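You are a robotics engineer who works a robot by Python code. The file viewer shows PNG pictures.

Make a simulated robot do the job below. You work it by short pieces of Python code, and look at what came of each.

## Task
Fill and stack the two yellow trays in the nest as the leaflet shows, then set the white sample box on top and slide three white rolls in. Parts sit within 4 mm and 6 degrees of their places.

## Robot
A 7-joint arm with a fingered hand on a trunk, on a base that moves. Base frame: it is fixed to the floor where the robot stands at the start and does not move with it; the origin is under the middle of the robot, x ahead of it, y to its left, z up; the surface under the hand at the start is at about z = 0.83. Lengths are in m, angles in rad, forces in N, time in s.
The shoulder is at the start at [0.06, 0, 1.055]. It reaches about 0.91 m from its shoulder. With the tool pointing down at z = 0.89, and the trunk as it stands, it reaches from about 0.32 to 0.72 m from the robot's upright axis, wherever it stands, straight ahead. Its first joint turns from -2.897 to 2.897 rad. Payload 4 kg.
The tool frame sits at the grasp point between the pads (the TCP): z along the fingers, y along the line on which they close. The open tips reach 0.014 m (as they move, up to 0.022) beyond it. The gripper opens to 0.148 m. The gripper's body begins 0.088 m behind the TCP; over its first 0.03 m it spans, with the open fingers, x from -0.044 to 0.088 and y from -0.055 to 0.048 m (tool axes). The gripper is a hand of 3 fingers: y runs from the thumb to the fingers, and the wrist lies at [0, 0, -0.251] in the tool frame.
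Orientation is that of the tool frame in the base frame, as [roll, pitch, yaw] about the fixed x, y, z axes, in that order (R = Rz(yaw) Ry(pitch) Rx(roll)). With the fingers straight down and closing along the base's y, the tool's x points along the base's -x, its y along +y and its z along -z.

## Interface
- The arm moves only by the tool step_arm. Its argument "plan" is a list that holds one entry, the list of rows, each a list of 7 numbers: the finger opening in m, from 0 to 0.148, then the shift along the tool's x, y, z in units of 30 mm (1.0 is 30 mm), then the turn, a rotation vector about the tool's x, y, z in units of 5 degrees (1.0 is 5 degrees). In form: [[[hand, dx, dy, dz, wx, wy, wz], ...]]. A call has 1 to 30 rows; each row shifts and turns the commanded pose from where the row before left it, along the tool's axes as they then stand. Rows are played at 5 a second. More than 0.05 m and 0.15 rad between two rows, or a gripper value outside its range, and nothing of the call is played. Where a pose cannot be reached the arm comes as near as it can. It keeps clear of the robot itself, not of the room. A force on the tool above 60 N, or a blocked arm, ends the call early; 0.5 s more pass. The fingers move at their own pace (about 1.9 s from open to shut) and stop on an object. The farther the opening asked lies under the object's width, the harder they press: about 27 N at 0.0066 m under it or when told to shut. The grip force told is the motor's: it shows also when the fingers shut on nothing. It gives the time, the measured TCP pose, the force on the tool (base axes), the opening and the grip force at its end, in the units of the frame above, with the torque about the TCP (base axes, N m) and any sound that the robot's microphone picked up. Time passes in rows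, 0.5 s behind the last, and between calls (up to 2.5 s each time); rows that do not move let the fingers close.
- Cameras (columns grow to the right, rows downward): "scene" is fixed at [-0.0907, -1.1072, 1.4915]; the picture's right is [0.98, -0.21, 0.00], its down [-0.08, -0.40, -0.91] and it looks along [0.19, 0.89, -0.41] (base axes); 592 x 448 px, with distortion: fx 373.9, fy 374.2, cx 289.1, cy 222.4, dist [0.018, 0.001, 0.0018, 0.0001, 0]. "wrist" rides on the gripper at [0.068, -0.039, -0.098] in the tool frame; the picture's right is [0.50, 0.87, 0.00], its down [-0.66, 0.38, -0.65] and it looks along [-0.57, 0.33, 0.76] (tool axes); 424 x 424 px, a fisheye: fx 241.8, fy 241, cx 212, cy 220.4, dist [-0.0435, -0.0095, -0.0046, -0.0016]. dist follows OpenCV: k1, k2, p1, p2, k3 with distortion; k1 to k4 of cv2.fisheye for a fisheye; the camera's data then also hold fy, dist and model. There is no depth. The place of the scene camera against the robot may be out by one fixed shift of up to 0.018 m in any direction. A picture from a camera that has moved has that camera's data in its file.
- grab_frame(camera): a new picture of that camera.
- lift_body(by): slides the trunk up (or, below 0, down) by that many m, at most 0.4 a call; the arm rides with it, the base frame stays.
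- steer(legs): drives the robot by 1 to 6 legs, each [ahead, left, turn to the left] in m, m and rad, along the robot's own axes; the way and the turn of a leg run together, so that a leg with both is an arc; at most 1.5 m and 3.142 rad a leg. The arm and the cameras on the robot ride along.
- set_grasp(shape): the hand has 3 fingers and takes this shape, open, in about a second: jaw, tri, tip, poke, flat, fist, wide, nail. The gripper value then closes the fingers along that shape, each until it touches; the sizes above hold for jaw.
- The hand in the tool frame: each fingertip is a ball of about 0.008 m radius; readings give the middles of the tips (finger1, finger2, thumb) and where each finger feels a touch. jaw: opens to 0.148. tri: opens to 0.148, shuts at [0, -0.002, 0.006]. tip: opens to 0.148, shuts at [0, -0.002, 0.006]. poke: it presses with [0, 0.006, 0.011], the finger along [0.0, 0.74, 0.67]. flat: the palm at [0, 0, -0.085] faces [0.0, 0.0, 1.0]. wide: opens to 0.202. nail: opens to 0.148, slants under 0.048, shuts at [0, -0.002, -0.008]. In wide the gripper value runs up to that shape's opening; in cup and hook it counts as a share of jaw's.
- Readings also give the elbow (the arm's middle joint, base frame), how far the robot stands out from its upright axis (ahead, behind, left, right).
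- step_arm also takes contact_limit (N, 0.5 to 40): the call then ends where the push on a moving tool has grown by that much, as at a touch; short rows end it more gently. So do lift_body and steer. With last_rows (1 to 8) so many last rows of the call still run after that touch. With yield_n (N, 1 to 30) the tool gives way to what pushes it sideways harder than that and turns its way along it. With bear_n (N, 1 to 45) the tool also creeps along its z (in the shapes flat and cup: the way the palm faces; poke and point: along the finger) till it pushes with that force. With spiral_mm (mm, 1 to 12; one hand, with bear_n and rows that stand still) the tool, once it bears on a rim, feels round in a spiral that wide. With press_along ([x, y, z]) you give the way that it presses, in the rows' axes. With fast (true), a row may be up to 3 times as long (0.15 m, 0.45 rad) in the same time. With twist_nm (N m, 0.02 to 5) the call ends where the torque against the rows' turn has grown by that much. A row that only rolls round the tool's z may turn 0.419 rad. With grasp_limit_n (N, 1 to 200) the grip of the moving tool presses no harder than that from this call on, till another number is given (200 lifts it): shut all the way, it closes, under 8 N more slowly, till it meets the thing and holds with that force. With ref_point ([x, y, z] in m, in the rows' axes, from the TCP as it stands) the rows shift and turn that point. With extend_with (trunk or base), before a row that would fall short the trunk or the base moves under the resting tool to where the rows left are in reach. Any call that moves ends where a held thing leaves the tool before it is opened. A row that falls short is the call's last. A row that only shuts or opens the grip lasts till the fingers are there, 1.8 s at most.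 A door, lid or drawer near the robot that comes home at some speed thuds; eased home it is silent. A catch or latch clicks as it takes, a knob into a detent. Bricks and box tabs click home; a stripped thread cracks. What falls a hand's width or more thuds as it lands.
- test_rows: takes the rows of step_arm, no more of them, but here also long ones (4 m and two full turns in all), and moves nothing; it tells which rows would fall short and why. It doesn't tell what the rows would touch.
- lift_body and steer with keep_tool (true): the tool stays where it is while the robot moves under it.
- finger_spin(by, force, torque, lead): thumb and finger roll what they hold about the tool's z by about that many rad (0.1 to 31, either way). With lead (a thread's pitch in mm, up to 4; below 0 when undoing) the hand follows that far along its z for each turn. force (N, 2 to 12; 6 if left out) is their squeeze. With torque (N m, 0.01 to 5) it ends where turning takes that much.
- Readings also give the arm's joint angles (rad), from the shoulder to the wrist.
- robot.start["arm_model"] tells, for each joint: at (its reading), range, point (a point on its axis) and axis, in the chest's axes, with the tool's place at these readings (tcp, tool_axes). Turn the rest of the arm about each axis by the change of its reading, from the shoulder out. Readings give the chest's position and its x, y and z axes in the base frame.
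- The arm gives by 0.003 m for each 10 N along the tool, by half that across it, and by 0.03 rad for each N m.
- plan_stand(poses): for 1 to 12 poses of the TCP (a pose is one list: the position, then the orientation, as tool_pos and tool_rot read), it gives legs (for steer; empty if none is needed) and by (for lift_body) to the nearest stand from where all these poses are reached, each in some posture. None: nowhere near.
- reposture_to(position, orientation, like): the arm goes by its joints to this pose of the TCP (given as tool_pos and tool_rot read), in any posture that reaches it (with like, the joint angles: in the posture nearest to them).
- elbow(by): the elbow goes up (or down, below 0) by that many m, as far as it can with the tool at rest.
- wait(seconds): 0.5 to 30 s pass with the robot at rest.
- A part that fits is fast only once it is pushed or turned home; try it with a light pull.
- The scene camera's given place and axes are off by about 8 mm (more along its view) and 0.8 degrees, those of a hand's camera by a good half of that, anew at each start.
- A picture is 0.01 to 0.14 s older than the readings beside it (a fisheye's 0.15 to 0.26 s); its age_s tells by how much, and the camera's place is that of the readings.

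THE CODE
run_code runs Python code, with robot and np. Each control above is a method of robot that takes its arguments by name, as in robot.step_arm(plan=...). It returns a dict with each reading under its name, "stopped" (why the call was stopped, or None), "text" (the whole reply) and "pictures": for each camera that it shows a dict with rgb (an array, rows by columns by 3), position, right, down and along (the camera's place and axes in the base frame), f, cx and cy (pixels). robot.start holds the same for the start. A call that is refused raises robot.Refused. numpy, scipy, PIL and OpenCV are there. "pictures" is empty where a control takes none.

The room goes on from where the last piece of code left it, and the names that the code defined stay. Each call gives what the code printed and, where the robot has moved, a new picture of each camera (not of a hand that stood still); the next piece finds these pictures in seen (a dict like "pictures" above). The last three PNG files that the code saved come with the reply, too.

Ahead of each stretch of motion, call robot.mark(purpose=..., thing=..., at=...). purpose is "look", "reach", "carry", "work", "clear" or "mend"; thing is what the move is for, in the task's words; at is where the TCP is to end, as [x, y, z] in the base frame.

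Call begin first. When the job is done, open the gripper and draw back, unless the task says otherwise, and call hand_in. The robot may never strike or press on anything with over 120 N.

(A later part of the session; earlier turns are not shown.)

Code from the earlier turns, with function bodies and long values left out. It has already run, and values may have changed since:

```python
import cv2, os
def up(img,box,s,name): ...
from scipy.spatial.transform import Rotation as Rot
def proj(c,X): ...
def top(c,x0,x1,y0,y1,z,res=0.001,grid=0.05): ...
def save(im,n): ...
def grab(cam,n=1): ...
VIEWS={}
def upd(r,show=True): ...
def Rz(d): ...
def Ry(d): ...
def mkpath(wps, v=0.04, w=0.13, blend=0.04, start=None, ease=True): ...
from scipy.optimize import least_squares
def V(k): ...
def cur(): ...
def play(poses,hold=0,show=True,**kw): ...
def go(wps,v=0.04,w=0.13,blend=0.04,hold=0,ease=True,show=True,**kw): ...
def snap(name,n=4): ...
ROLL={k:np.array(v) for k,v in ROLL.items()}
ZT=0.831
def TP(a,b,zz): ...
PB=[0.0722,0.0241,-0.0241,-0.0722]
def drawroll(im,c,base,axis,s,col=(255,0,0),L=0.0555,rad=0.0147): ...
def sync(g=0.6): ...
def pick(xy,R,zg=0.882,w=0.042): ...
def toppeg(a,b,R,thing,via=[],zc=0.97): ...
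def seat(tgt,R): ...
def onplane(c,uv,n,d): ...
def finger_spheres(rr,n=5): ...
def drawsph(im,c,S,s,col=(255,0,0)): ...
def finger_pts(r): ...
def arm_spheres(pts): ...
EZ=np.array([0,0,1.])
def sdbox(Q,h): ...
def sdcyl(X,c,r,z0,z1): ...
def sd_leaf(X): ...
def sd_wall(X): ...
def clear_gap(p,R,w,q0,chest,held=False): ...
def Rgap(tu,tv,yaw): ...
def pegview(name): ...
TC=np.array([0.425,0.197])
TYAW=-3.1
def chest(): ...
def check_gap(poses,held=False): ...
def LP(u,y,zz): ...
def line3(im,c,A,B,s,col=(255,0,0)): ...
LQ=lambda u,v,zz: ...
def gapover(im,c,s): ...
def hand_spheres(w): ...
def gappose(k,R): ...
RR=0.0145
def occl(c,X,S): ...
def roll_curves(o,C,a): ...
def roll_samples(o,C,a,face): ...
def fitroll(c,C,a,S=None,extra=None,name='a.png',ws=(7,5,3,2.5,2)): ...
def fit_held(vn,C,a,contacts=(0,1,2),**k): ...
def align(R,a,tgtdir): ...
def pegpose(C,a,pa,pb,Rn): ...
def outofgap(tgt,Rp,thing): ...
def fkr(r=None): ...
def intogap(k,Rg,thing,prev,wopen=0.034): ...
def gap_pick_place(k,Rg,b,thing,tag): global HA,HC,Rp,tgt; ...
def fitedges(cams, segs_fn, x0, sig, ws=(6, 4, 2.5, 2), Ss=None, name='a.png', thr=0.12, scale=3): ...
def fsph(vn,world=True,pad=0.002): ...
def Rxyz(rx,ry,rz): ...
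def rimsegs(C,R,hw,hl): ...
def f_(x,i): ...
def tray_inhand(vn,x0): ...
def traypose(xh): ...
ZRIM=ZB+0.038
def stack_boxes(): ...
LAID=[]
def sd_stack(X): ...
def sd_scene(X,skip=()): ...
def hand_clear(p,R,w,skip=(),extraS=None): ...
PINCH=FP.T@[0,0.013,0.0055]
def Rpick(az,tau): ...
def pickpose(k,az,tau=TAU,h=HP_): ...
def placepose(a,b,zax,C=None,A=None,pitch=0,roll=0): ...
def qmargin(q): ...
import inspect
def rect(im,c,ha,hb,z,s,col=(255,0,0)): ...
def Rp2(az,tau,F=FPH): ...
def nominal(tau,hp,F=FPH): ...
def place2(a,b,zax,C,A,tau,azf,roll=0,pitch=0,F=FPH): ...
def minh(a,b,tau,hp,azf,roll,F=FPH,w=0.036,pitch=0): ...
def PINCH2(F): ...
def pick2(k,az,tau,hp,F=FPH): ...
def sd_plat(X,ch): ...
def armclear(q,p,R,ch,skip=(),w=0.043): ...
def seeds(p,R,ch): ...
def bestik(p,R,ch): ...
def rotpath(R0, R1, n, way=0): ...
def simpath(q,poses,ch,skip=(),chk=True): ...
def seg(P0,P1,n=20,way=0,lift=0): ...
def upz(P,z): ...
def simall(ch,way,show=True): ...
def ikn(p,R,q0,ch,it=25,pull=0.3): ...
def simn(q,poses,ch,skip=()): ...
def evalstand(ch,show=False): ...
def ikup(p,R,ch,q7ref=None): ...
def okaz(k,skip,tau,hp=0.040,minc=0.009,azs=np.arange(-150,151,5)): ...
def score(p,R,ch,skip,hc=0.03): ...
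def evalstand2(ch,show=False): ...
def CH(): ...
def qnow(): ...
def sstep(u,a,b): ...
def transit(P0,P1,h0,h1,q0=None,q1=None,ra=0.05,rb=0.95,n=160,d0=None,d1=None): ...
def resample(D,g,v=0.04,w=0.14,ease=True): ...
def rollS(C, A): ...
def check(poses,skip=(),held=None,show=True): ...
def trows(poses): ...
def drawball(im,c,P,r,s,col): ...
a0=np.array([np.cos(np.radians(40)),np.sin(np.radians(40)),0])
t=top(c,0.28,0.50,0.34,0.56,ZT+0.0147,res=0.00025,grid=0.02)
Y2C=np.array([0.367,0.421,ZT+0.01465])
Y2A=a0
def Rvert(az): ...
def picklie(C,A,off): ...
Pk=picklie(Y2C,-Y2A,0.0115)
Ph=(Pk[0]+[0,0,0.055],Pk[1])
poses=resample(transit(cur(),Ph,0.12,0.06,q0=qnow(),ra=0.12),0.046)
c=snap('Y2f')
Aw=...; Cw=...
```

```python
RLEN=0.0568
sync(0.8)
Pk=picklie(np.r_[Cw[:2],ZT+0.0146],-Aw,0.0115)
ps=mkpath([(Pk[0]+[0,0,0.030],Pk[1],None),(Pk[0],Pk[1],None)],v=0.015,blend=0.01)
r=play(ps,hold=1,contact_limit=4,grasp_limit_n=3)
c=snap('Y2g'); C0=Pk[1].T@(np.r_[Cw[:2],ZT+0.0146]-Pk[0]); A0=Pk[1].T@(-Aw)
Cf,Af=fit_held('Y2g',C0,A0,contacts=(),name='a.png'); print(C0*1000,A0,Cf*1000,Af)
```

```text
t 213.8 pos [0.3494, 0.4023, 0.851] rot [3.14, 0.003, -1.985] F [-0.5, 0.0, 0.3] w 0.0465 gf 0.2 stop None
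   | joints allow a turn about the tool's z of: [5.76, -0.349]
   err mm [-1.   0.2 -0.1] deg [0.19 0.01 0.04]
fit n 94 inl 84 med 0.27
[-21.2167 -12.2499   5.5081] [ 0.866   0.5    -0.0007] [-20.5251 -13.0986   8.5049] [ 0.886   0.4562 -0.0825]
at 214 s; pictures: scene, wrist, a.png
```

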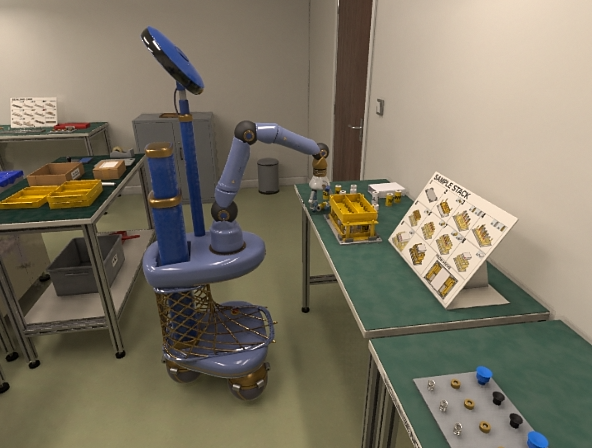

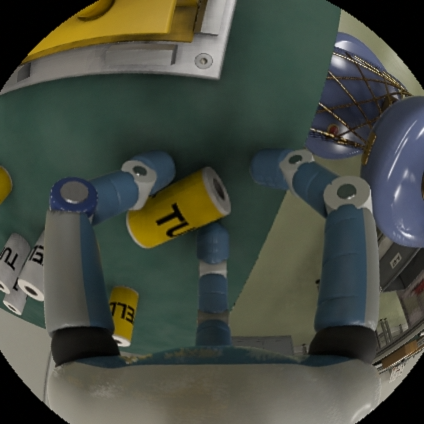

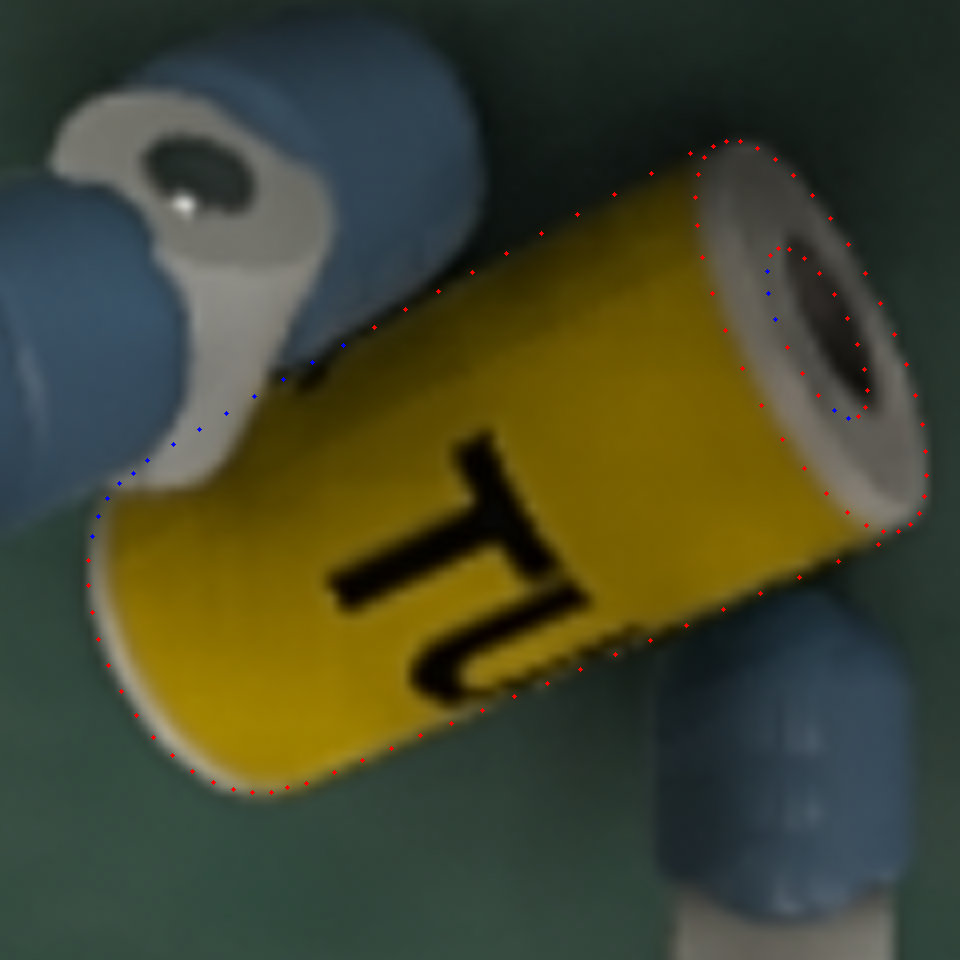

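```python
p,R=cur()
r=play([(p,R,0.028)],hold=4,grasp_limit_n=3); print(r['text'])
c=snap('Y2h'); up(c['rgb'],(90,110,330,290),4,'a.png')
```

```text
t 215.7 pos [0.3494, 0.4023, 0.851] rot [3.14, 0.003, -1.985] F [-0.2, 0.7, 0.1] w 0.0315 gf 2.8 stop None
   | mean force: [-0.01, 0.12, 0.1]
   | touch: [-, [-0.0171, 0.0069, 0.0058], [-0.0031, -0.0171, 0.0051]]
   | joints allow a turn about the tool's z of: [5.76, -0.349]
   err mm [-1.   0.2 -0.1] deg [0.19 0.01 0.04]
time_s: 215.7
tool_pos: [0.3494, 0.4023, 0.851]
tool_rot: [3.14, 0.003, -1.985]
contact_force: [-0.2, 0.7, 0.1]
mean force: [-0.01, 0.12, 0.1]
ft_torque: [0.03, 0.01, 0.03]
gripper_width: 0.0315
grasp_force: 2.8
shape: jaw
fingertips: [[0.0177, 0.0103, 0.0035], [-0.02, 0.0138, 0.0065], [-0.0005, -0.023, 0.0063]]
touch: [-, [-0.0171, 0.0069, 0.0058], [-0.0031, -0.0171, 0.0051]]
joint angles: [0.115, 0.23, 0.197, 1.765, -0.047, 1.15, -2.627]
elbow: [0.0406, 0.3708, 1.2013]
joints allow a turn about the tool's z of: [5.76, -0.349]
trunk travel left (down, up): [-0.316, 0.274]
robot x, y, heading: [-0.1315, 0.3805, 0.009]
stands out: [0.545, 0.306, 0.327, 0.301]
chest position: [-0.1308, 0.3775, 0.8804]
chest axes: [[1.0, 0.0061, -0.0001], [-0.0061, 1.0, -0.0001], [0.0001, 0.0001, 1.0]]
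at 216 s; pictures: scene, wrist, a.png
```

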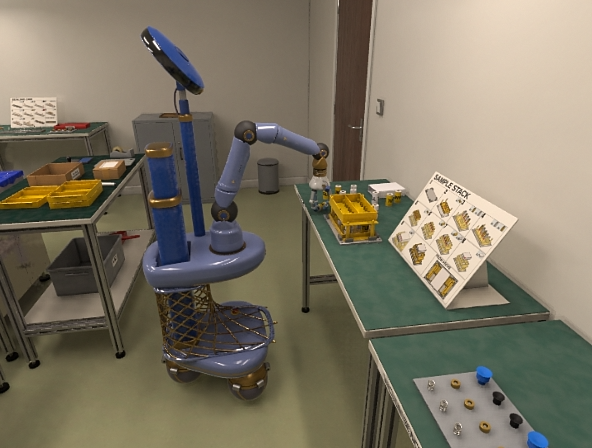

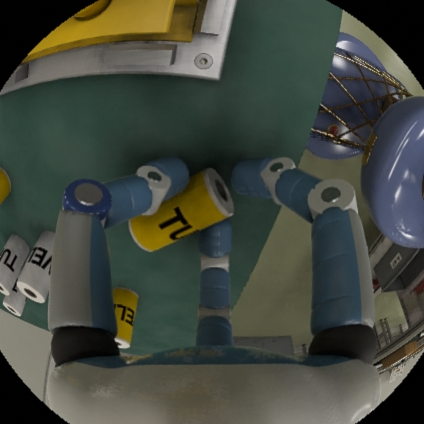

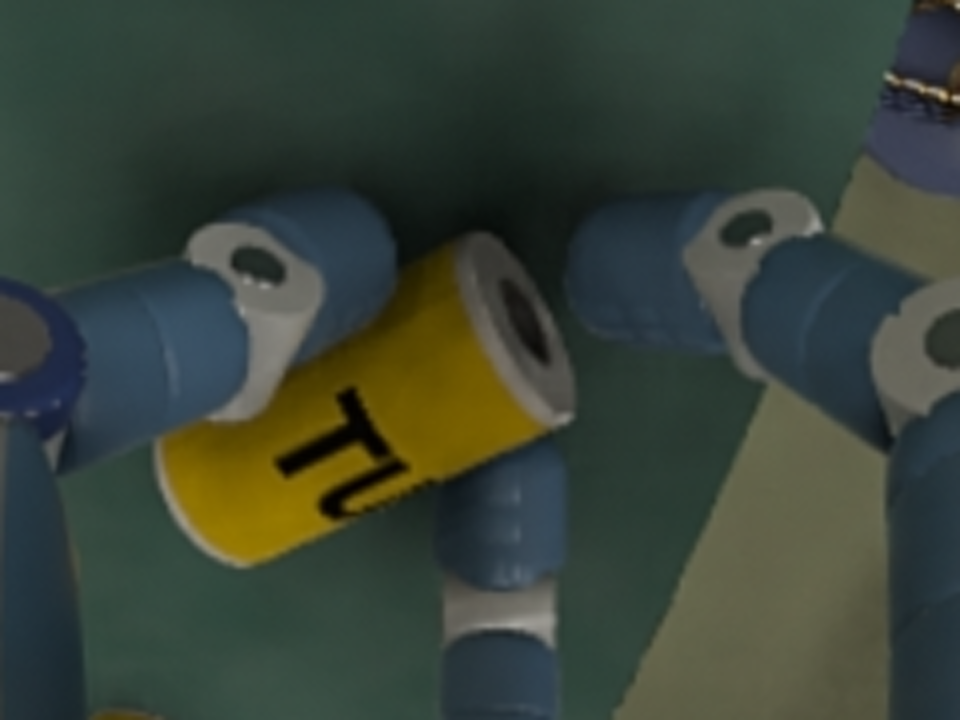

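```python
p,R=cur()
robot.mark(purpose='carry',thing='yellow roll',at=[float(x) for x in TP(0.01,PB[0],0.945)])
r=go([(p+[0,0,0.02],R,None)],v=0.008,hold=3); print(r['fingertips'])
c=snap('Y2i'); up(c['rgb'],(90,110,330,290),4,'a.png')
```

```text
t 217.2 pos [0.3496, 0.4028, 0.8686] rot [3.14, 0.003, -1.985] F [-0.3, 0.1, 0.2] w 0.031 gf 3.2 stop None
   | mean force: [0.01, -0.02, -0.66]
   | touch: [-, [-0.017, 0.0071, 0.0056], [-0.0025, -0.0178, 0.0042]]
   | joints allow a turn about the tool's z of: [5.76, -0.349]
   err mm [-0.8  0.7 -2.5] deg [0.19 0.01 0.04]
[[0.0177, 0.0103, 0.0035], [-0.0194, 0.0123, 0.0064], [-0.0005, -0.023, 0.0063]]
at 217 s; pictures: scene, wrist, a.png
```

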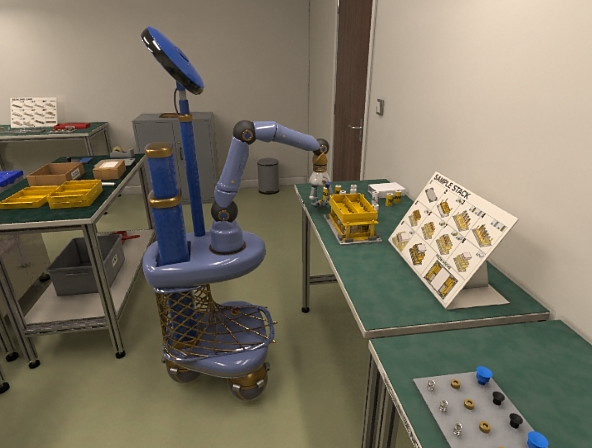

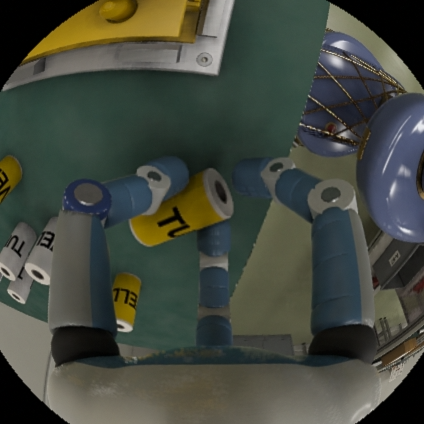

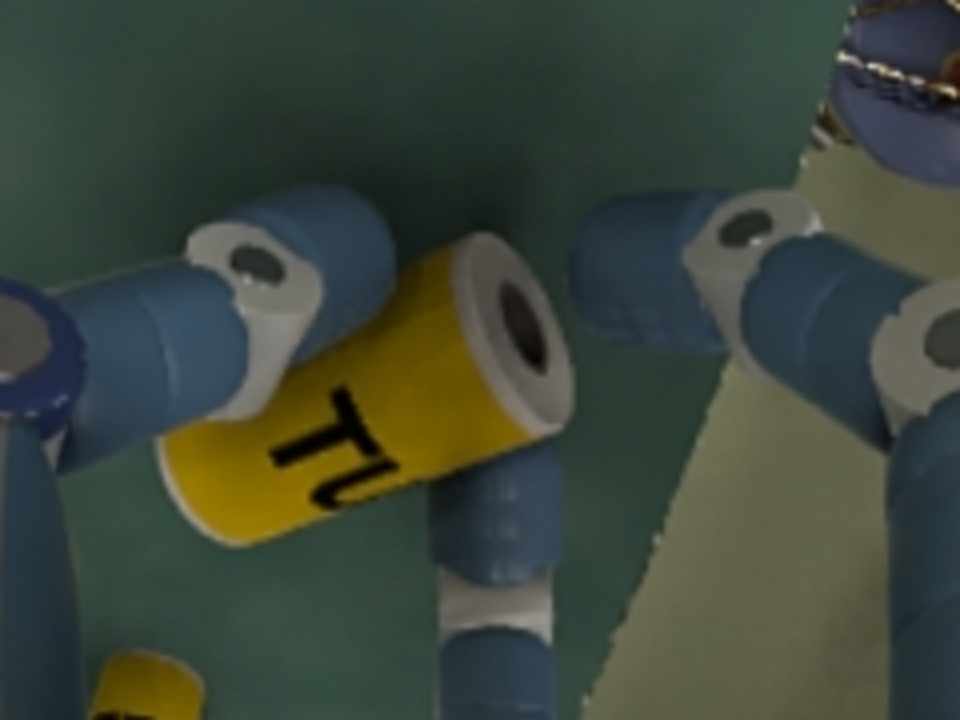

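```python
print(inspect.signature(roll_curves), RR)
SLV=0.0015
def roll_samples(o,C,a,face):
    a,h,e1,e2,al,arc,P,T=roll_curves(o,C,a)
    for sg in (1,-1):
        if face==sg:
            arc(sg*RLEN/2,RR-0.0002,np.linspace(al,2*np.pi-al,26)); arc(sg*(RLEN/2+0.0002),0.0060,np.linspace(0,2*np.pi,24,endpoint=False))
            if YEL: arc(sg*(RLEN/2-SLV),RR,np.linspace(-al,al,20))
            else: arc(sg*RLEN/2,RR-0.0002,np.linspace(-al,al,12))
        else: arc(sg*RLEN/2,RR-0.0002,np.linspace(-al,al,22))
    for t in (-al,al):
        s=np.linspace(-RLEN/2+0.002,RLEN/2-0.002,18)[:,None]
        P.append(C+s*a+RR*(np.cos(t)*e1+np.sin(t)*e2)); T.append(np.tile(a,(18,1)))
    return np.vstack(P),np.vstack(T)
YEL=True
YP=np.array([0.866,0.5,0]); XP=np.array([0.5,-0.866,0])
def desc(C,A):
    t=(PINCH@YP-C@YP)/(A@YP); Q=C+A*t
    return 'C %s tilt %.1f yaw %.1f | pinch at %.1f from centre, x %.1f z %.1f'%(np.round(C*1000,1),np.degrees(np.arcsin(-A[2])),np.degrees(np.arctan2(A@XP,A@YP)),t*1000,Q@XP*1000,Q[2]*1000)
def held(vn,C,A,name=None):
    for i in range(2): C,A=fit_held(vn,C,A,contacts=(),name=name,ws=(5,3,2.5,2) if i==0 else (2.5,2))
    print(vn,desc(C,A)); return C,A
r=upd(robot.wait(seconds=1.5)); snap('Y2j')
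Cb,Ab=held('Y2b',*nominal(70,0.042))
Cg,Ag=held('Y2g',C0,A0,'a.png'); Ch,Ah=held('Y2h',Cg,Ag); Ci,Ai=held('Y2i',Ch,Ah,'b.png'); Cj,Aj=held('Y2j',Ci,Ai,'c.png')
```

```text
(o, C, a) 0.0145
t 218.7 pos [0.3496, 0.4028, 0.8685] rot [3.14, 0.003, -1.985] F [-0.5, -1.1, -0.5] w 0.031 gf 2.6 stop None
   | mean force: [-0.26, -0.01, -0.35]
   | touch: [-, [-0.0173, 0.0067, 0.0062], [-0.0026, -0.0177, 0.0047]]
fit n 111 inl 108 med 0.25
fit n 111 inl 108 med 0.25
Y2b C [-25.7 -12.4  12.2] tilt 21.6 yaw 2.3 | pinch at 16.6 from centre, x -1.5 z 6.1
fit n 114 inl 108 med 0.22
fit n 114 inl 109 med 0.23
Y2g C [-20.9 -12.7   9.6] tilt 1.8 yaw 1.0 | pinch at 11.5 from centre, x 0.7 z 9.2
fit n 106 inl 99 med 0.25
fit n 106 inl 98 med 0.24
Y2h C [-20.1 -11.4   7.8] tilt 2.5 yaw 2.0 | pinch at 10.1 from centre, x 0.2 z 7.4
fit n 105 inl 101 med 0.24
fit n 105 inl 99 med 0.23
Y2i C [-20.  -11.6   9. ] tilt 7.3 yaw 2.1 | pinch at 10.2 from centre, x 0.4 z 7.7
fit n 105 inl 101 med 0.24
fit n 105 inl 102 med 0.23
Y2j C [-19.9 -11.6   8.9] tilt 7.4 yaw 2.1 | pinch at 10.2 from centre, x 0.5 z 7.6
at 219 s; pictures: scene, wrist, a.png, b.png, c.png
```

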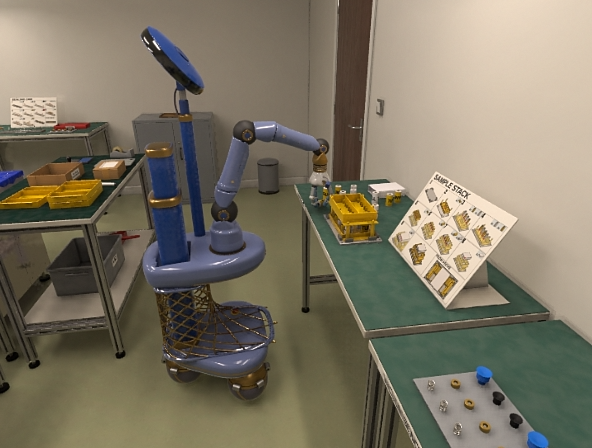

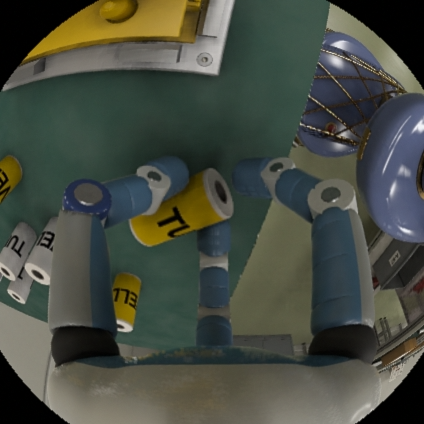

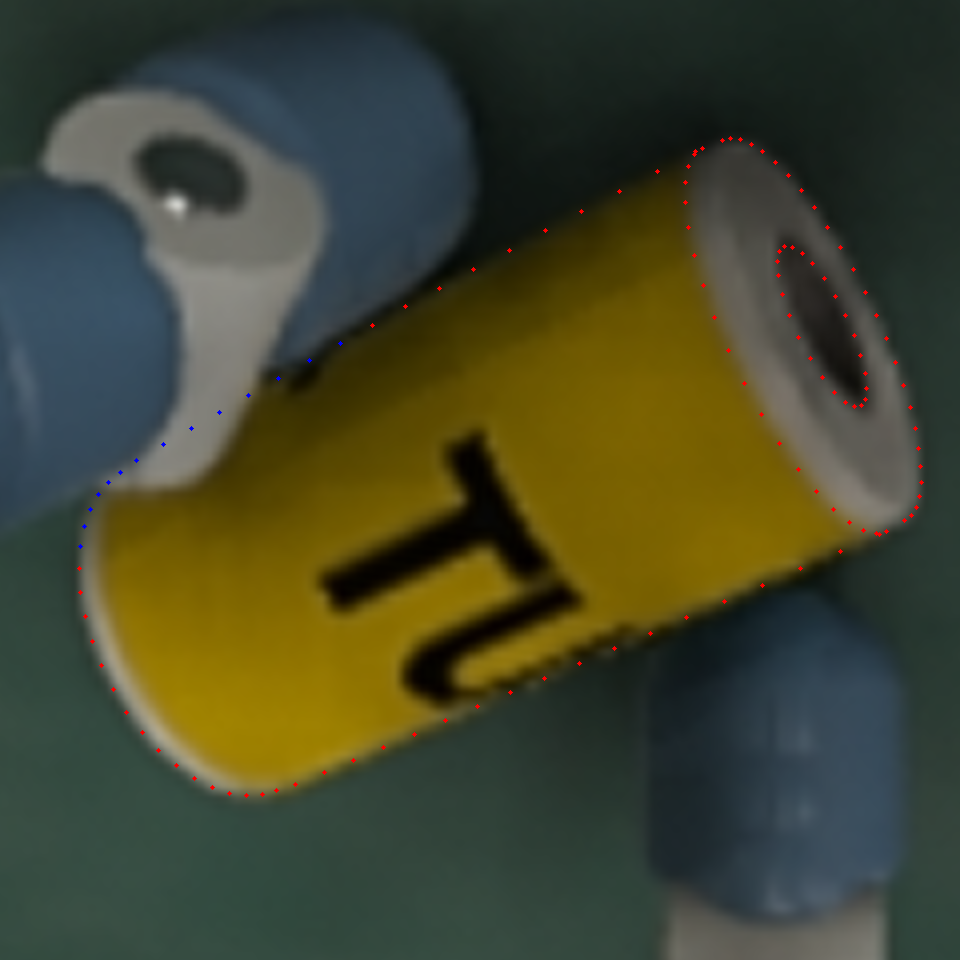

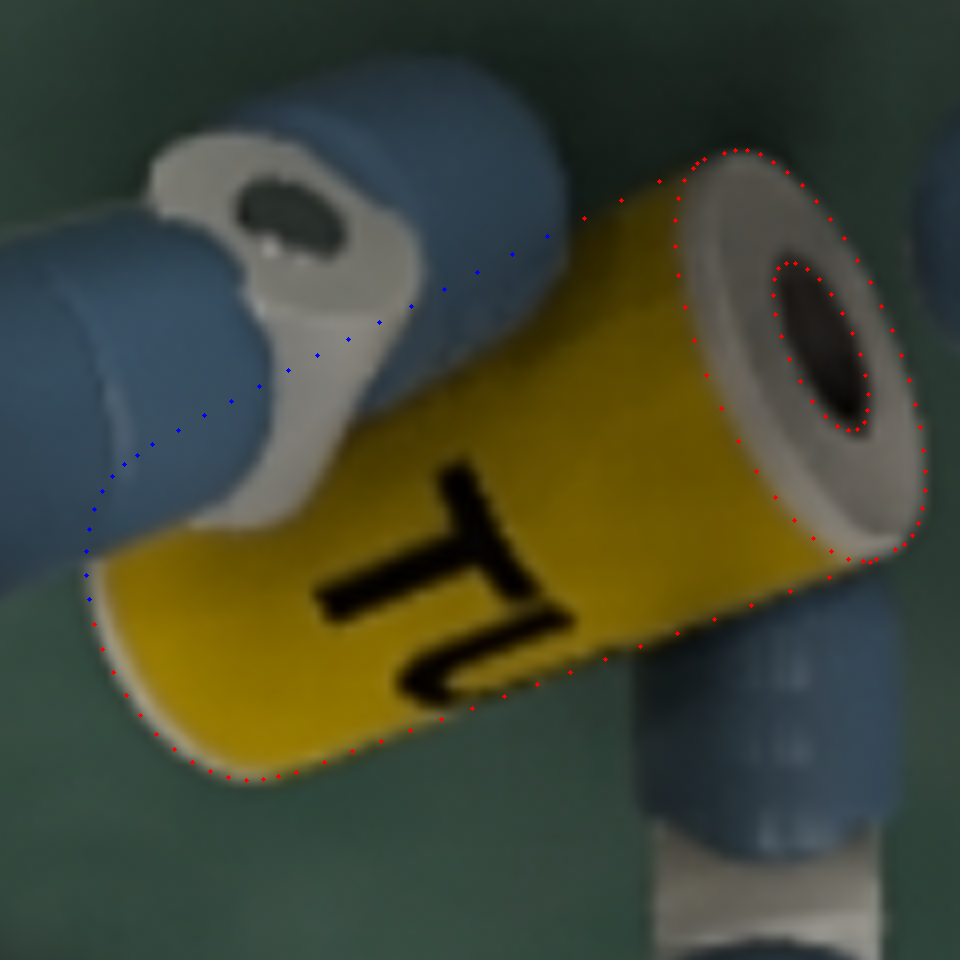

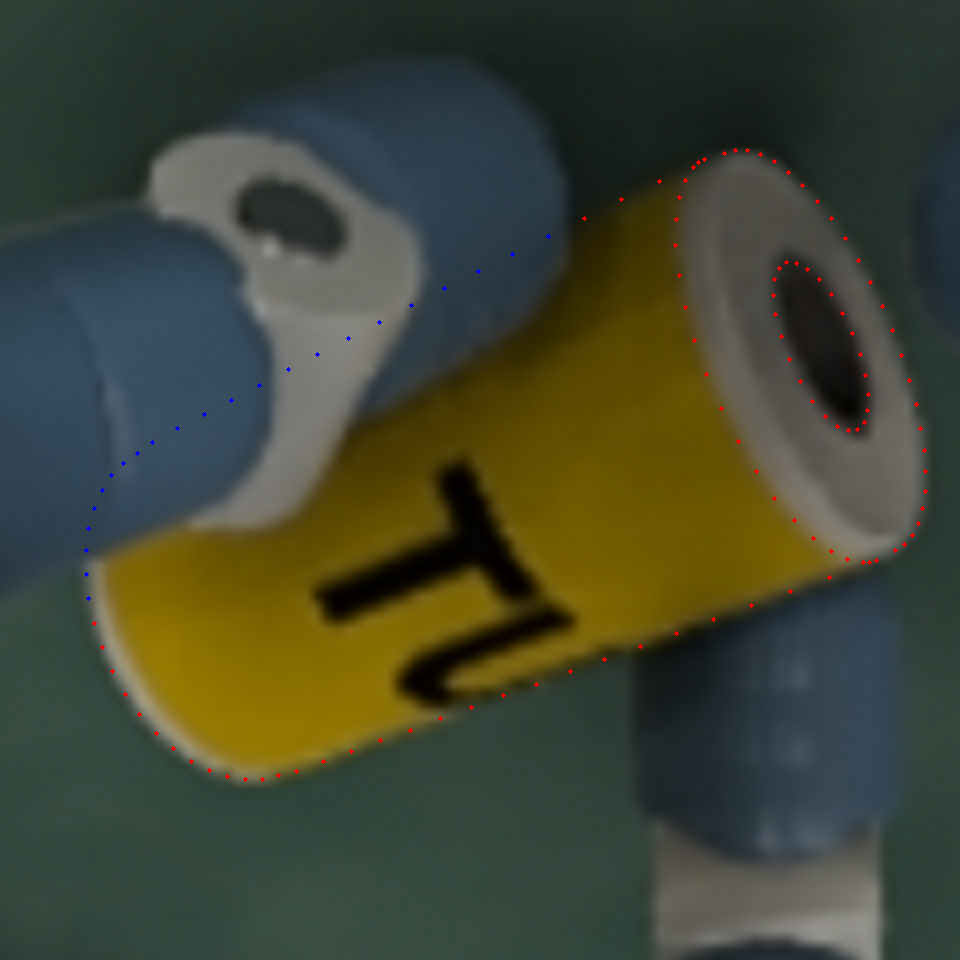

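```python
RR=0.01405; RLEN=0.055; SLV=0.00145
Cb,Ab=held('Y2b',*nominal(70,0.042)); Cg,Ag=held('Y2g',C0,A0); Cj,Aj=held('Y2j',Cg,Ag)
ZAX=0.9161
def place3(a,b,zax,C,A,roll=0,pitch=0,off=np.zeros(3),dyaw=0):
    ex=Rz(TYAW+dyaw)[:,0]; R=align(Rvert(TYAW+dyaw+180),A,Rz(TYAW+dyaw+180)@Ry(-pitch)[:,0])
    R=Rot.from_rotvec(ex*np.radians(roll)).as_matrix()@R
    return TP(a,b,zax)+off-R@C,R
def minh3(a,b,C,A,roll,m=0.001):
    for z in np.arange(ZAX,0.98,0.0005):
        p,R=place3(a,b,z,C,A,roll); ok=True
        for rr in([0.0275]*3,[0.0205,0.024,0.024]):
            H=np.vstack([finger_spheres(rr,6),hand_spheres(0.04)[30:]])
            ok&=(sd_stack(p+H[:,:3]@R.T)-H[:,3]).min()>m
        if ok: return z
    return 9
for j in range(4): print(j,[round((minh3(0.032,PB[j],Cj,Aj,rl)-ZAX)*1000,1) for rl in(-25,-15,0,15,20,25,30)])
Ph=place3(0.032,PB[0],0.968,Cj,Aj,20); print(ikup(*Ph,CH()).round(2))
poses=resample(transit(cur(),Ph,0.16,0.03,q0=qnow(),ra=0.2),0.028,v=0.03,w=0.1); check(poses,held=(Cj,Aj)); trows(poses)
```

```text
fit n 111 inl 104 med 0.25
fit n 111 inl 106 med 0.26
Y2b C [-22.9 -13.2   8.8] tilt 21.6 yaw 2.3 | pinch at 14.4 from centre, x 0.5 z 3.5
fit n 114 inl 107 med 0.23
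fit n 114 inl 106 med 0.21
Y2g C [-18.2 -13.5   6.1] tilt 1.7 yaw 0.9 | pinch at 9.5 from centre, x 2.7 z 5.9
fit n 105 inl 101 med 0.22
fit n 105 inl 99 med 0.23
Y2j C [-17.3 -12.5   5.5] tilt 7.3 yaw 2.0 | pinch at 8.3 from centre, x 2.4 z 4.5
0 [np.float64(45.0), np.float64(40.5), np.float64(33.0), np.float64(26.0), np.float64(23.5), np.float64(21.0), np.float64(18.5)]
1 [np.float64(9.5), np.float64(5.0), np.float64(3.5), np.float64(4.0), np.float64(6.0), np.float64(8.0), np.float64(9.5)]
2 [np.float64(9.5), np.float64(5.0), np.float64(3.5), np.float64(4.0), np.float64(6.0), np.float64(8.0), np.float64(9.5)]
3 [np.float64(21.0), np.float64(26.0), np.float64(32.5), np.float64(38.5), np.float64(40.5), np.float64(41.5), np.float64(43.0)]
[ 0.38  0.48  0.    1.07  0.37  1.58 -2.36]
rows 13
 hand sta:35 sta:54 sta:56 sta:57 sta:50 sta:45 sta:41 sta:39 sta:39 sta:37 sta:33 sta:29 sta:24
 roll tab:32 sta:57 sta:58 sta:61 sta:55 sta:50 sta:46 sta:43 sta:39 sta:36 sta:30 sta:17 sta:9
 arm 0.191 0.187 qmin [-0.06  0.2   0.    1.03  0.    1.26 -2.7 ] qmax [ 0.38  0.48  0.    1.68  0.37  1.66 -2.36] none 0
test: every row is in reach
fingertips at the last pose, as now bent (base frame): [[0.419, 0.275, 0.965], [0.452, 0.291, 0.973], [0.449, 0.253, 0.96]]
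at 219 s; pictures: scene, wrist
```

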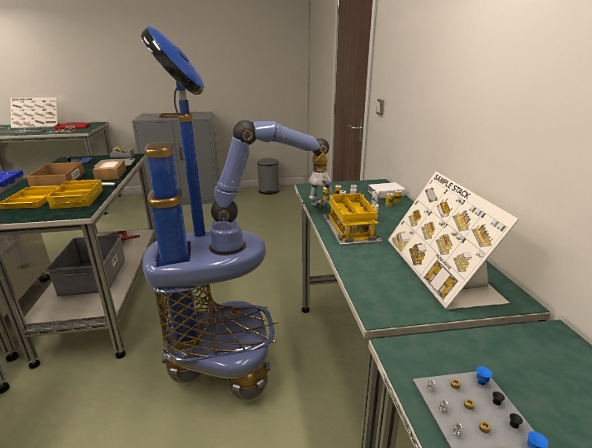

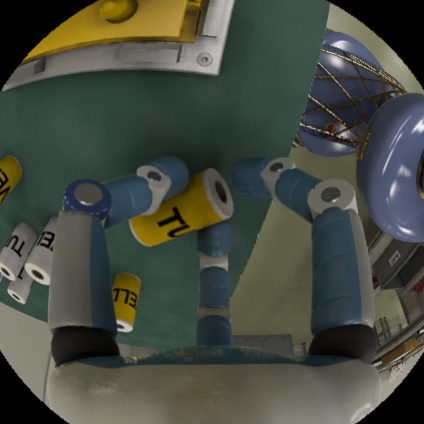

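```python
RR=0.0143; RLEN=0.056; SLV=0.00148; ZAX=0.9163
Cj,Aj=held('Y2j',Cj,Aj)
Ph=place3(0.032,PB[0],0.968,Cj,Aj,22)
poses=resample(transit(cur(),Ph,0.16,0.04,q0=qnow(),ra=0.2),0.028,v=0.03,w=0.1)
r=play(poses,hold=3); c=snap('Y2k'); Ck,Ak=held('Y2k',Cj,Aj)
def trayover(c,off=np.zeros(3),dy=0,s=3,name='a.png',box=None):
    im=cv2.resize(np.clip(c['rgb']*1.2,0,255).astype(np.uint8),None,fx=s,fy=s,interpolation=cv2.INTER_CUBIC)
    T=lambda a,b,z:np.r_[TC,0]+off+Rz(TYAW+dy)@[a,b,z]
    for ha,hb in((0.065,0.102),(0.0628,0.0997)):
        P=[T(-ha,-hb,ZRIM),T(ha,-hb,ZRIM),T(ha,hb,ZRIM),T(-ha,hb,ZRIM)]
        for i in range(4): line3(im,c,P[i],P[(i+1)%4],s)
    for a in(-0.0011,0.0011): line3(im,c,T(a,-0.1,0.9325),T(a,0.1,0.9325),s,(0,0,255))
    if box: im=im[box[1]*s:box[3]*s,box[0]*s:box[2]*s]
    save(im,name)
trayover(c,s=3,box=(20,20,400,340))
```

```text
fit n 105 inl 102 med 0.22
fit n 105 inl 101 med 0.23
Y2j C [-18.8 -12.    7.4] tilt 7.3 yaw 2.0 | pinch at 9.3 from centre, x 1.3 z 6.3
t 222.1 pos [0.4376, 0.2703, 0.9727] rot [2.856, 0.281, -2.775] F [0.1, 0.3, -1.7] w 0.0308 gf 3.1 stop None
   | mean force: [0.42, -0.26, -0.75]
   | touch: [-, [-0.0172, 0.0068, 0.0065], [-0.003, -0.018, 0.0047]]
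   | joints allow a turn about the tool's z of: [5.585, -0.698]
   err mm [-0.3  1.7 -0.2] deg [-0.21  0.03 -0.11]
fit n 101 inl 87 med 0.26
fit n 101 inl 85 med 0.29
Y2k C [-17.7 -12.9   7.9] tilt 12.9 yaw 0.3 | pinch at 9.0 from centre, x 2.3 z 5.9
at 222 s; pictures: scene, wrist, a.png
```

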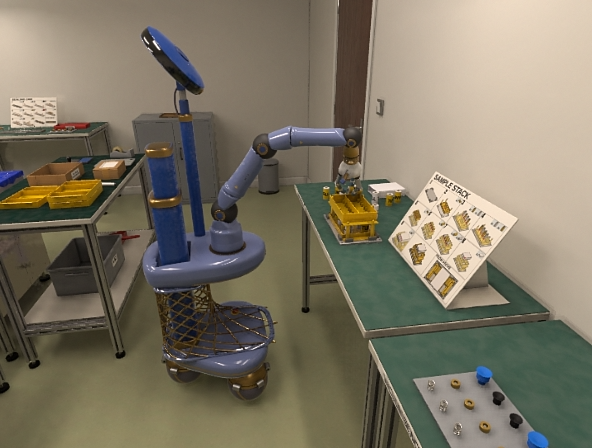

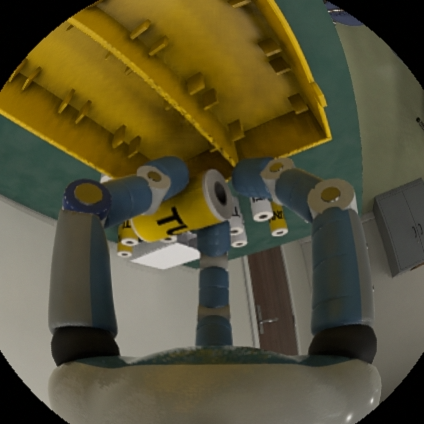

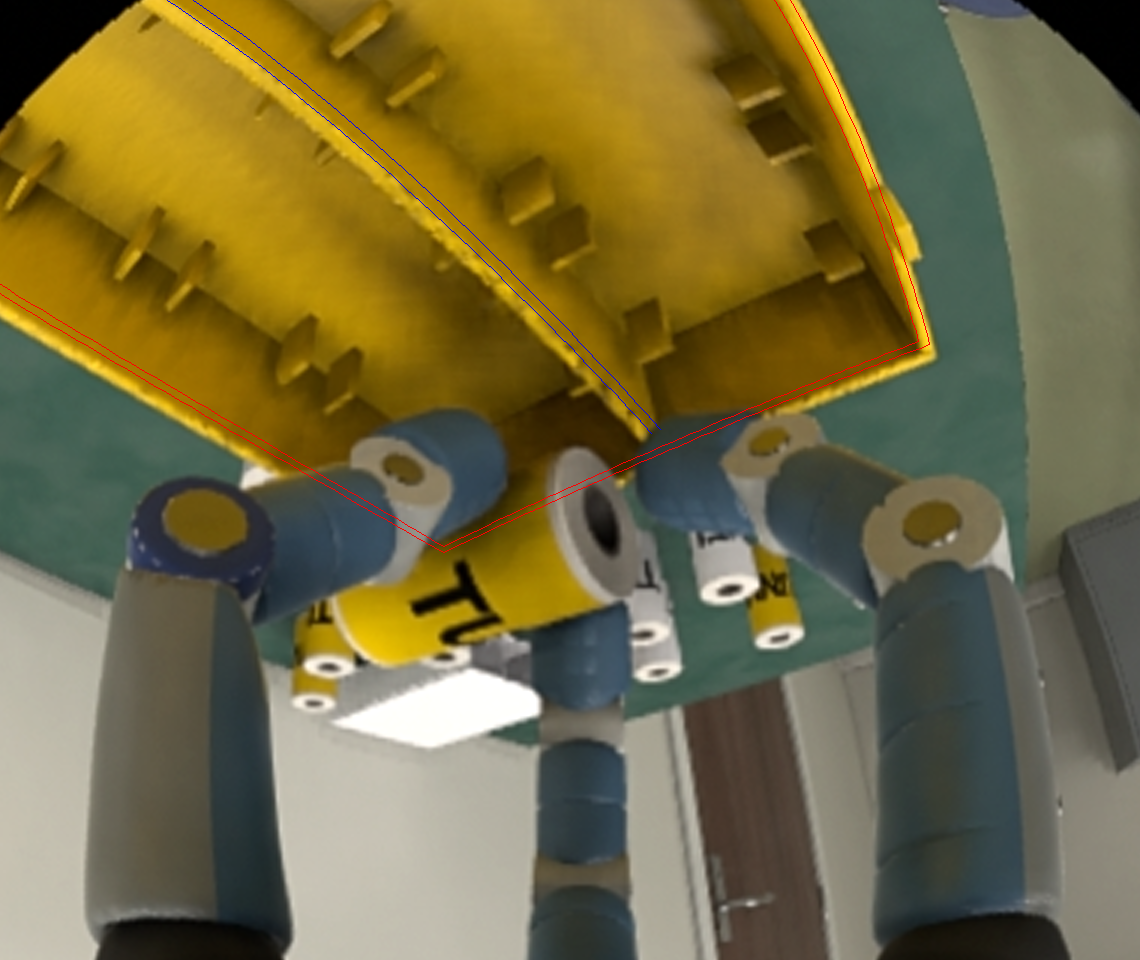

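```python
def traylines(x):
    T=lambda a,b,z:np.r_[TC,0]+x[:3]+Rz(TYAW+x[3])@[a,b,z]
    L=[]
    for s in(1,-1):
        for b0,b1 in((-0.097,-0.071),(-0.053,0.053),(0.071,0.097)): L.append((T(s*0.0639,b0,ZRIM),T(s*0.0639,b1,ZRIM)))
        L.append((T(-0.06,s*0.1008,ZRIM),T(0.06,s*0.1008,ZRIM)))
    L.append((T(0,-0.095,ZDIV),T(0,0.095,ZDIV)))
    return L
ZDIV=0.9325
def trayfit(vn,held_=None,x0=np.zeros(4),name='a.png',extraS=None,ws=(10,6,4,3)):
    c=V(vn); v=VIEWS[vn]; S=fsph(vn,pad=0.003)
    H=hand_spheres(0.03)[30:-2]; S=np.vstack([S,np.c_[v['tp']+H[:,:3]@v['tR'].T,H[:,3]+0.002]])
    if held_ is not None:
        Cc,Aa=held_; S=np.vstack([S]+[np.r_[v['tp']+v['tR']@(Cc+Aa*h),0.018] for h in np.linspace(-0.022,0.022,7)])
    for a,b in LAID: S=np.vstack([S]+[np.r_[TP(a+h,b,ZAX),0.0145] for h in np.linspace(-0.014,0.014,4)])
    if extraS is not None: S=np.vstack([S,extraS])
    g=cv2.GaussianBlur(np.log(c['rgb'][...,:2].astype(np.float32).sum(2)+40),None,0.5)
    def samp(x):
        P=[];T=[]
        for A,B in traylines(x):
            n=max(2,int(np.linalg.norm(B-A)/0.004)); P.append(np.linspace(A,B,n)); T.append(np.tile((B-A)/np.linalg.norm(B-A),(n,1)))
        return np.vstack(P),np.vstack(T)
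    x=np.array(x0,float)
    for W in ws:
        P,T=samp(x); uv=proj(c,P); tn=proj(c,P+1e-4*T)-uv; tn/=np.linalg.norm(tn,axis=1)[:,None]; n=np.c_[-tn[:,1],tn[:,0]]
        hw=np.abs(((proj(c,P+0.0012*np.cross(T,EZ))-uv)*n).sum(1))
        ok=~occl(c,P,S)&(np.hypot(uv[:,0]-212,uv[:,1]-220)<238)&(uv.min(1)>6)&(uv.max(1)<417)&(uv[:,1]<345)
        s=np.arange(-W,W+.01,0.25)
        def prof(o):
            out=0
            for tt in(-2,0,2):
                M=(uv[:,None]+tt*tn[:,None]+(s[None,:]+o[:,None])[...,None]*n[:,None]).astype(np.float32); out=out+cv2.remap(g,M[...,0],M[...,1],cv2.INTER_CUBIC)
            return out/3
        l=prof(-hw+0.7)-prof(-hw-1.2); r_=prof(hw-0.7)-prof(hw+1.2)
        sc=np.sqrt(np.clip(l,0,0.5)*np.clip(r_,0,0.5))+0.1*(np.clip(l,-.3,.3)+np.clip(r_,-.3,.3))
        k=(sc*np.exp(-0.5*(s/W/1.3)**2)).argmax(1); gm=sc[np.arange(len(k)),k]; ok&=(gm>0.07)&(k>0)&(k<len(s)-1)
        E=uv+s[k][:,None]*n; wt=np.minimum(gm/0.25,1)
        def f(y):
            e=(((proj(c,samp(y)[0])-E)*n).sum(1)*wt)[ok]/0.7
            return np.r_[e/(1+(e/1.5)**2)**.35,(y-x0)/[0.005,0.005,0.003,0.6]]
        s_=least_squares(f,x,x_scale=[.001]*3+[.3]); x=s_.x
    uv=proj(c,samp(x)[0]); e=((uv-E)*n).sum(1)[ok]; sd=np.sqrt(np.diag(np.linalg.inv(s_.jac.T@s_.jac)))
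    print('tray',np.round(x[:3]*1000,1),round(x[3],2),'sd',np.round(sd[:3]*1000,1),'n',ok.sum(),'inl',(np.abs(e)<0.9).sum(),'med',np.median(np.abs(e)).round(2))
    if name:
        sc_=3; im=cv2.resize(c['rgb'],None,fx=sc_,fy=sc_,interpolation=cv2.INTER_CUBIC)
        for u,k_ in zip(uv,ok):
            if np.abs(u).max()<1000: cv2.circle(im,tuple(np.int32((u+.5)*sc_)),2,(255,0,0) if k_ else (0,0,255),-1)
        if held_ is not None: drawroll(im,c,v['tp']+v['tR']@(Cc-Aa*RLEN/2),v['tR']@Aa,sc_,(0,255,255),RLEN,RR)
        save(im[:900,60:1212],name)
    return x
xt=trayfit('Y2k',(Ck,Ak)); xu=trayfit('U9',name='b.png')
```

```text
Traceback (most recent call last):
  File "code106", line 51, in <module>
    xt=trayfit('Y2k',(Ck,Ak)); xu=trayfit('U9',name='b.png')
  File "code106", line 41, in trayfit
    s_=least_squares(f,x,x_scale=[.001]*3+[.3]); x=s_.x
  File "code106", line 39, in f
    e=(((proj(c,samp(y)[0])-E)*n).sum(1)*wt)[ok]/0.7
         ~~~~~~~~~~~~~~~~~~^~
ValueError: operands could not be broadcast together with shapes (181,2) (183,2)
at 222 s; pictures: none, as the robot has not moved
```

```python
src=inspect.getsource(trayfit).replace("n=max(2,int(np.linalg.norm(B-A)/0.004))","n=max(2,int(np.linalg.norm(B-A)/0.004+0.01))")
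exec(src); TRAYFIT_SRC=src
xt=trayfit('Y2k',(Ck,Ak)); xu=trayfit('U9',name='b.png')
```

```text
tray [ 0.2 -1.1  4.3] -0.29 sd [0.1 0.3 0.1] n 75 inl 73 med 0.25
tray [-1.5  0.1  3.4] -0.46 sd [0.1 0.1 0.2] n 170 inl 170 med 0.01
at 222 s; pictures: a.png, b.png
```

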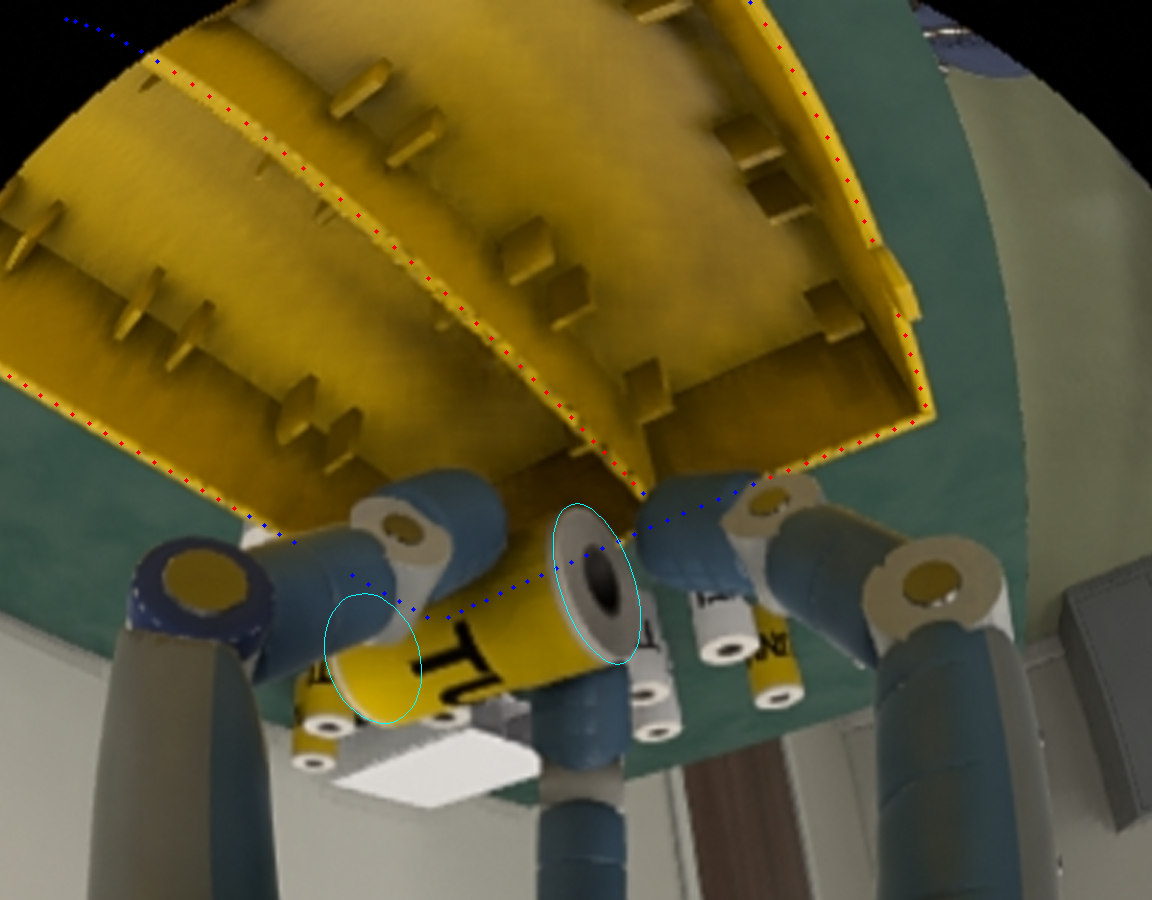

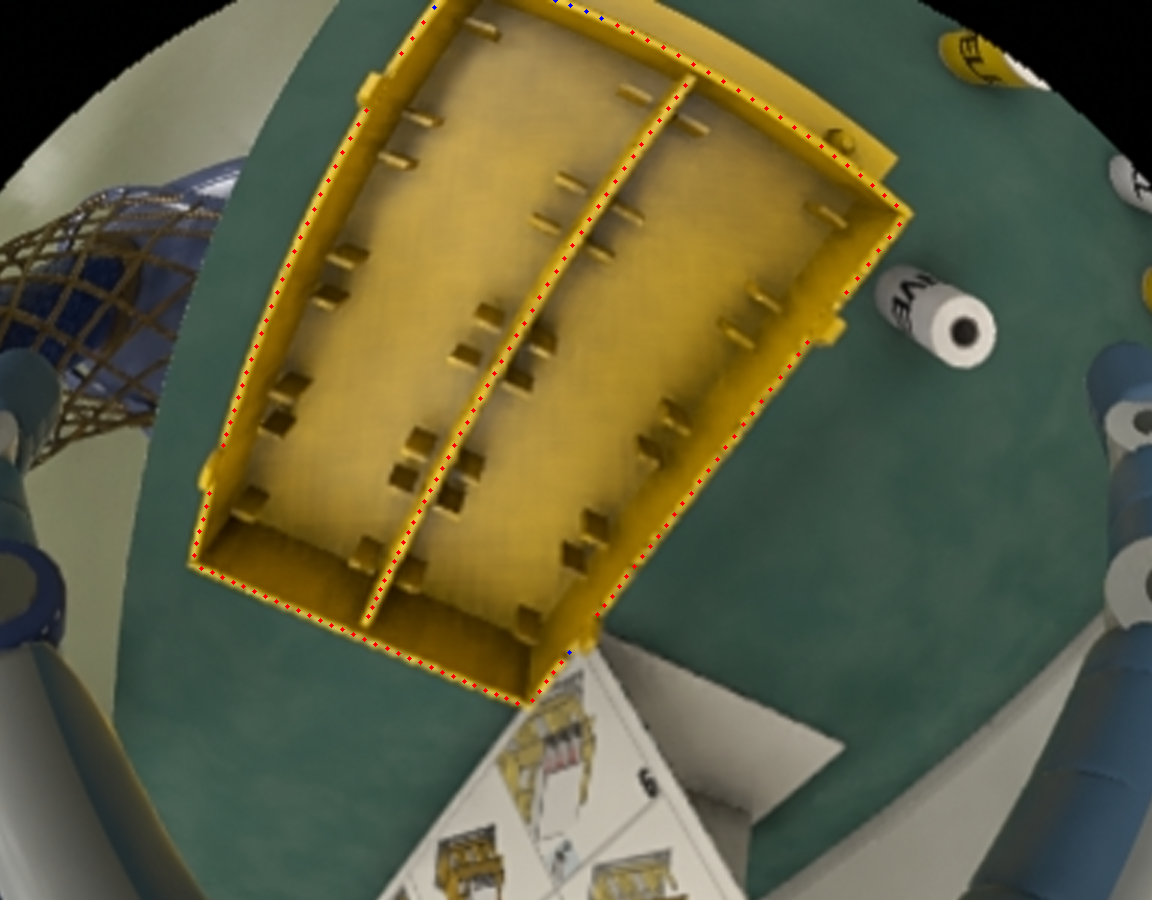

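```python
ims=[]
for vn,box in(('Y2f',(20,0,260,90)),('Y2i',(20,0,260,90)),('U9',(220,0,340,90))):
    c=V(vn); s=4 if vn!='U9' else 8; im=cv2.resize(np.clip(c['rgb']*1.3,0,255).astype(np.uint8),None,fx=s,fy=s,interpolation=cv2.INTER_CUBIC)
    for z,col in((0.902,(255,0,0)),(0.912,(0,0,255))):
        for a in(-0.0475,0.0475):
            u=proj(c,TP(a,0.1135,z)); 
            if np.abs(u).max()<1000: cv2.circle(im,tuple(np.int32((u+.5)*s)),3,col,-1)
    line3(im,c,TP(-0.055,0.122,0.902),TP(0.055,0.122,0.902),s)
    ims.append(im[box[1]*s:box[3]*s,box[0]*s:box[2]*s])
save(np.vstack(ims),'a.png')
s=grab('scene',8); up(s['rgb'],(325,200,390,250),14,'b.png')
```

```text
at 222 s; pictures: a.png, b.png
```

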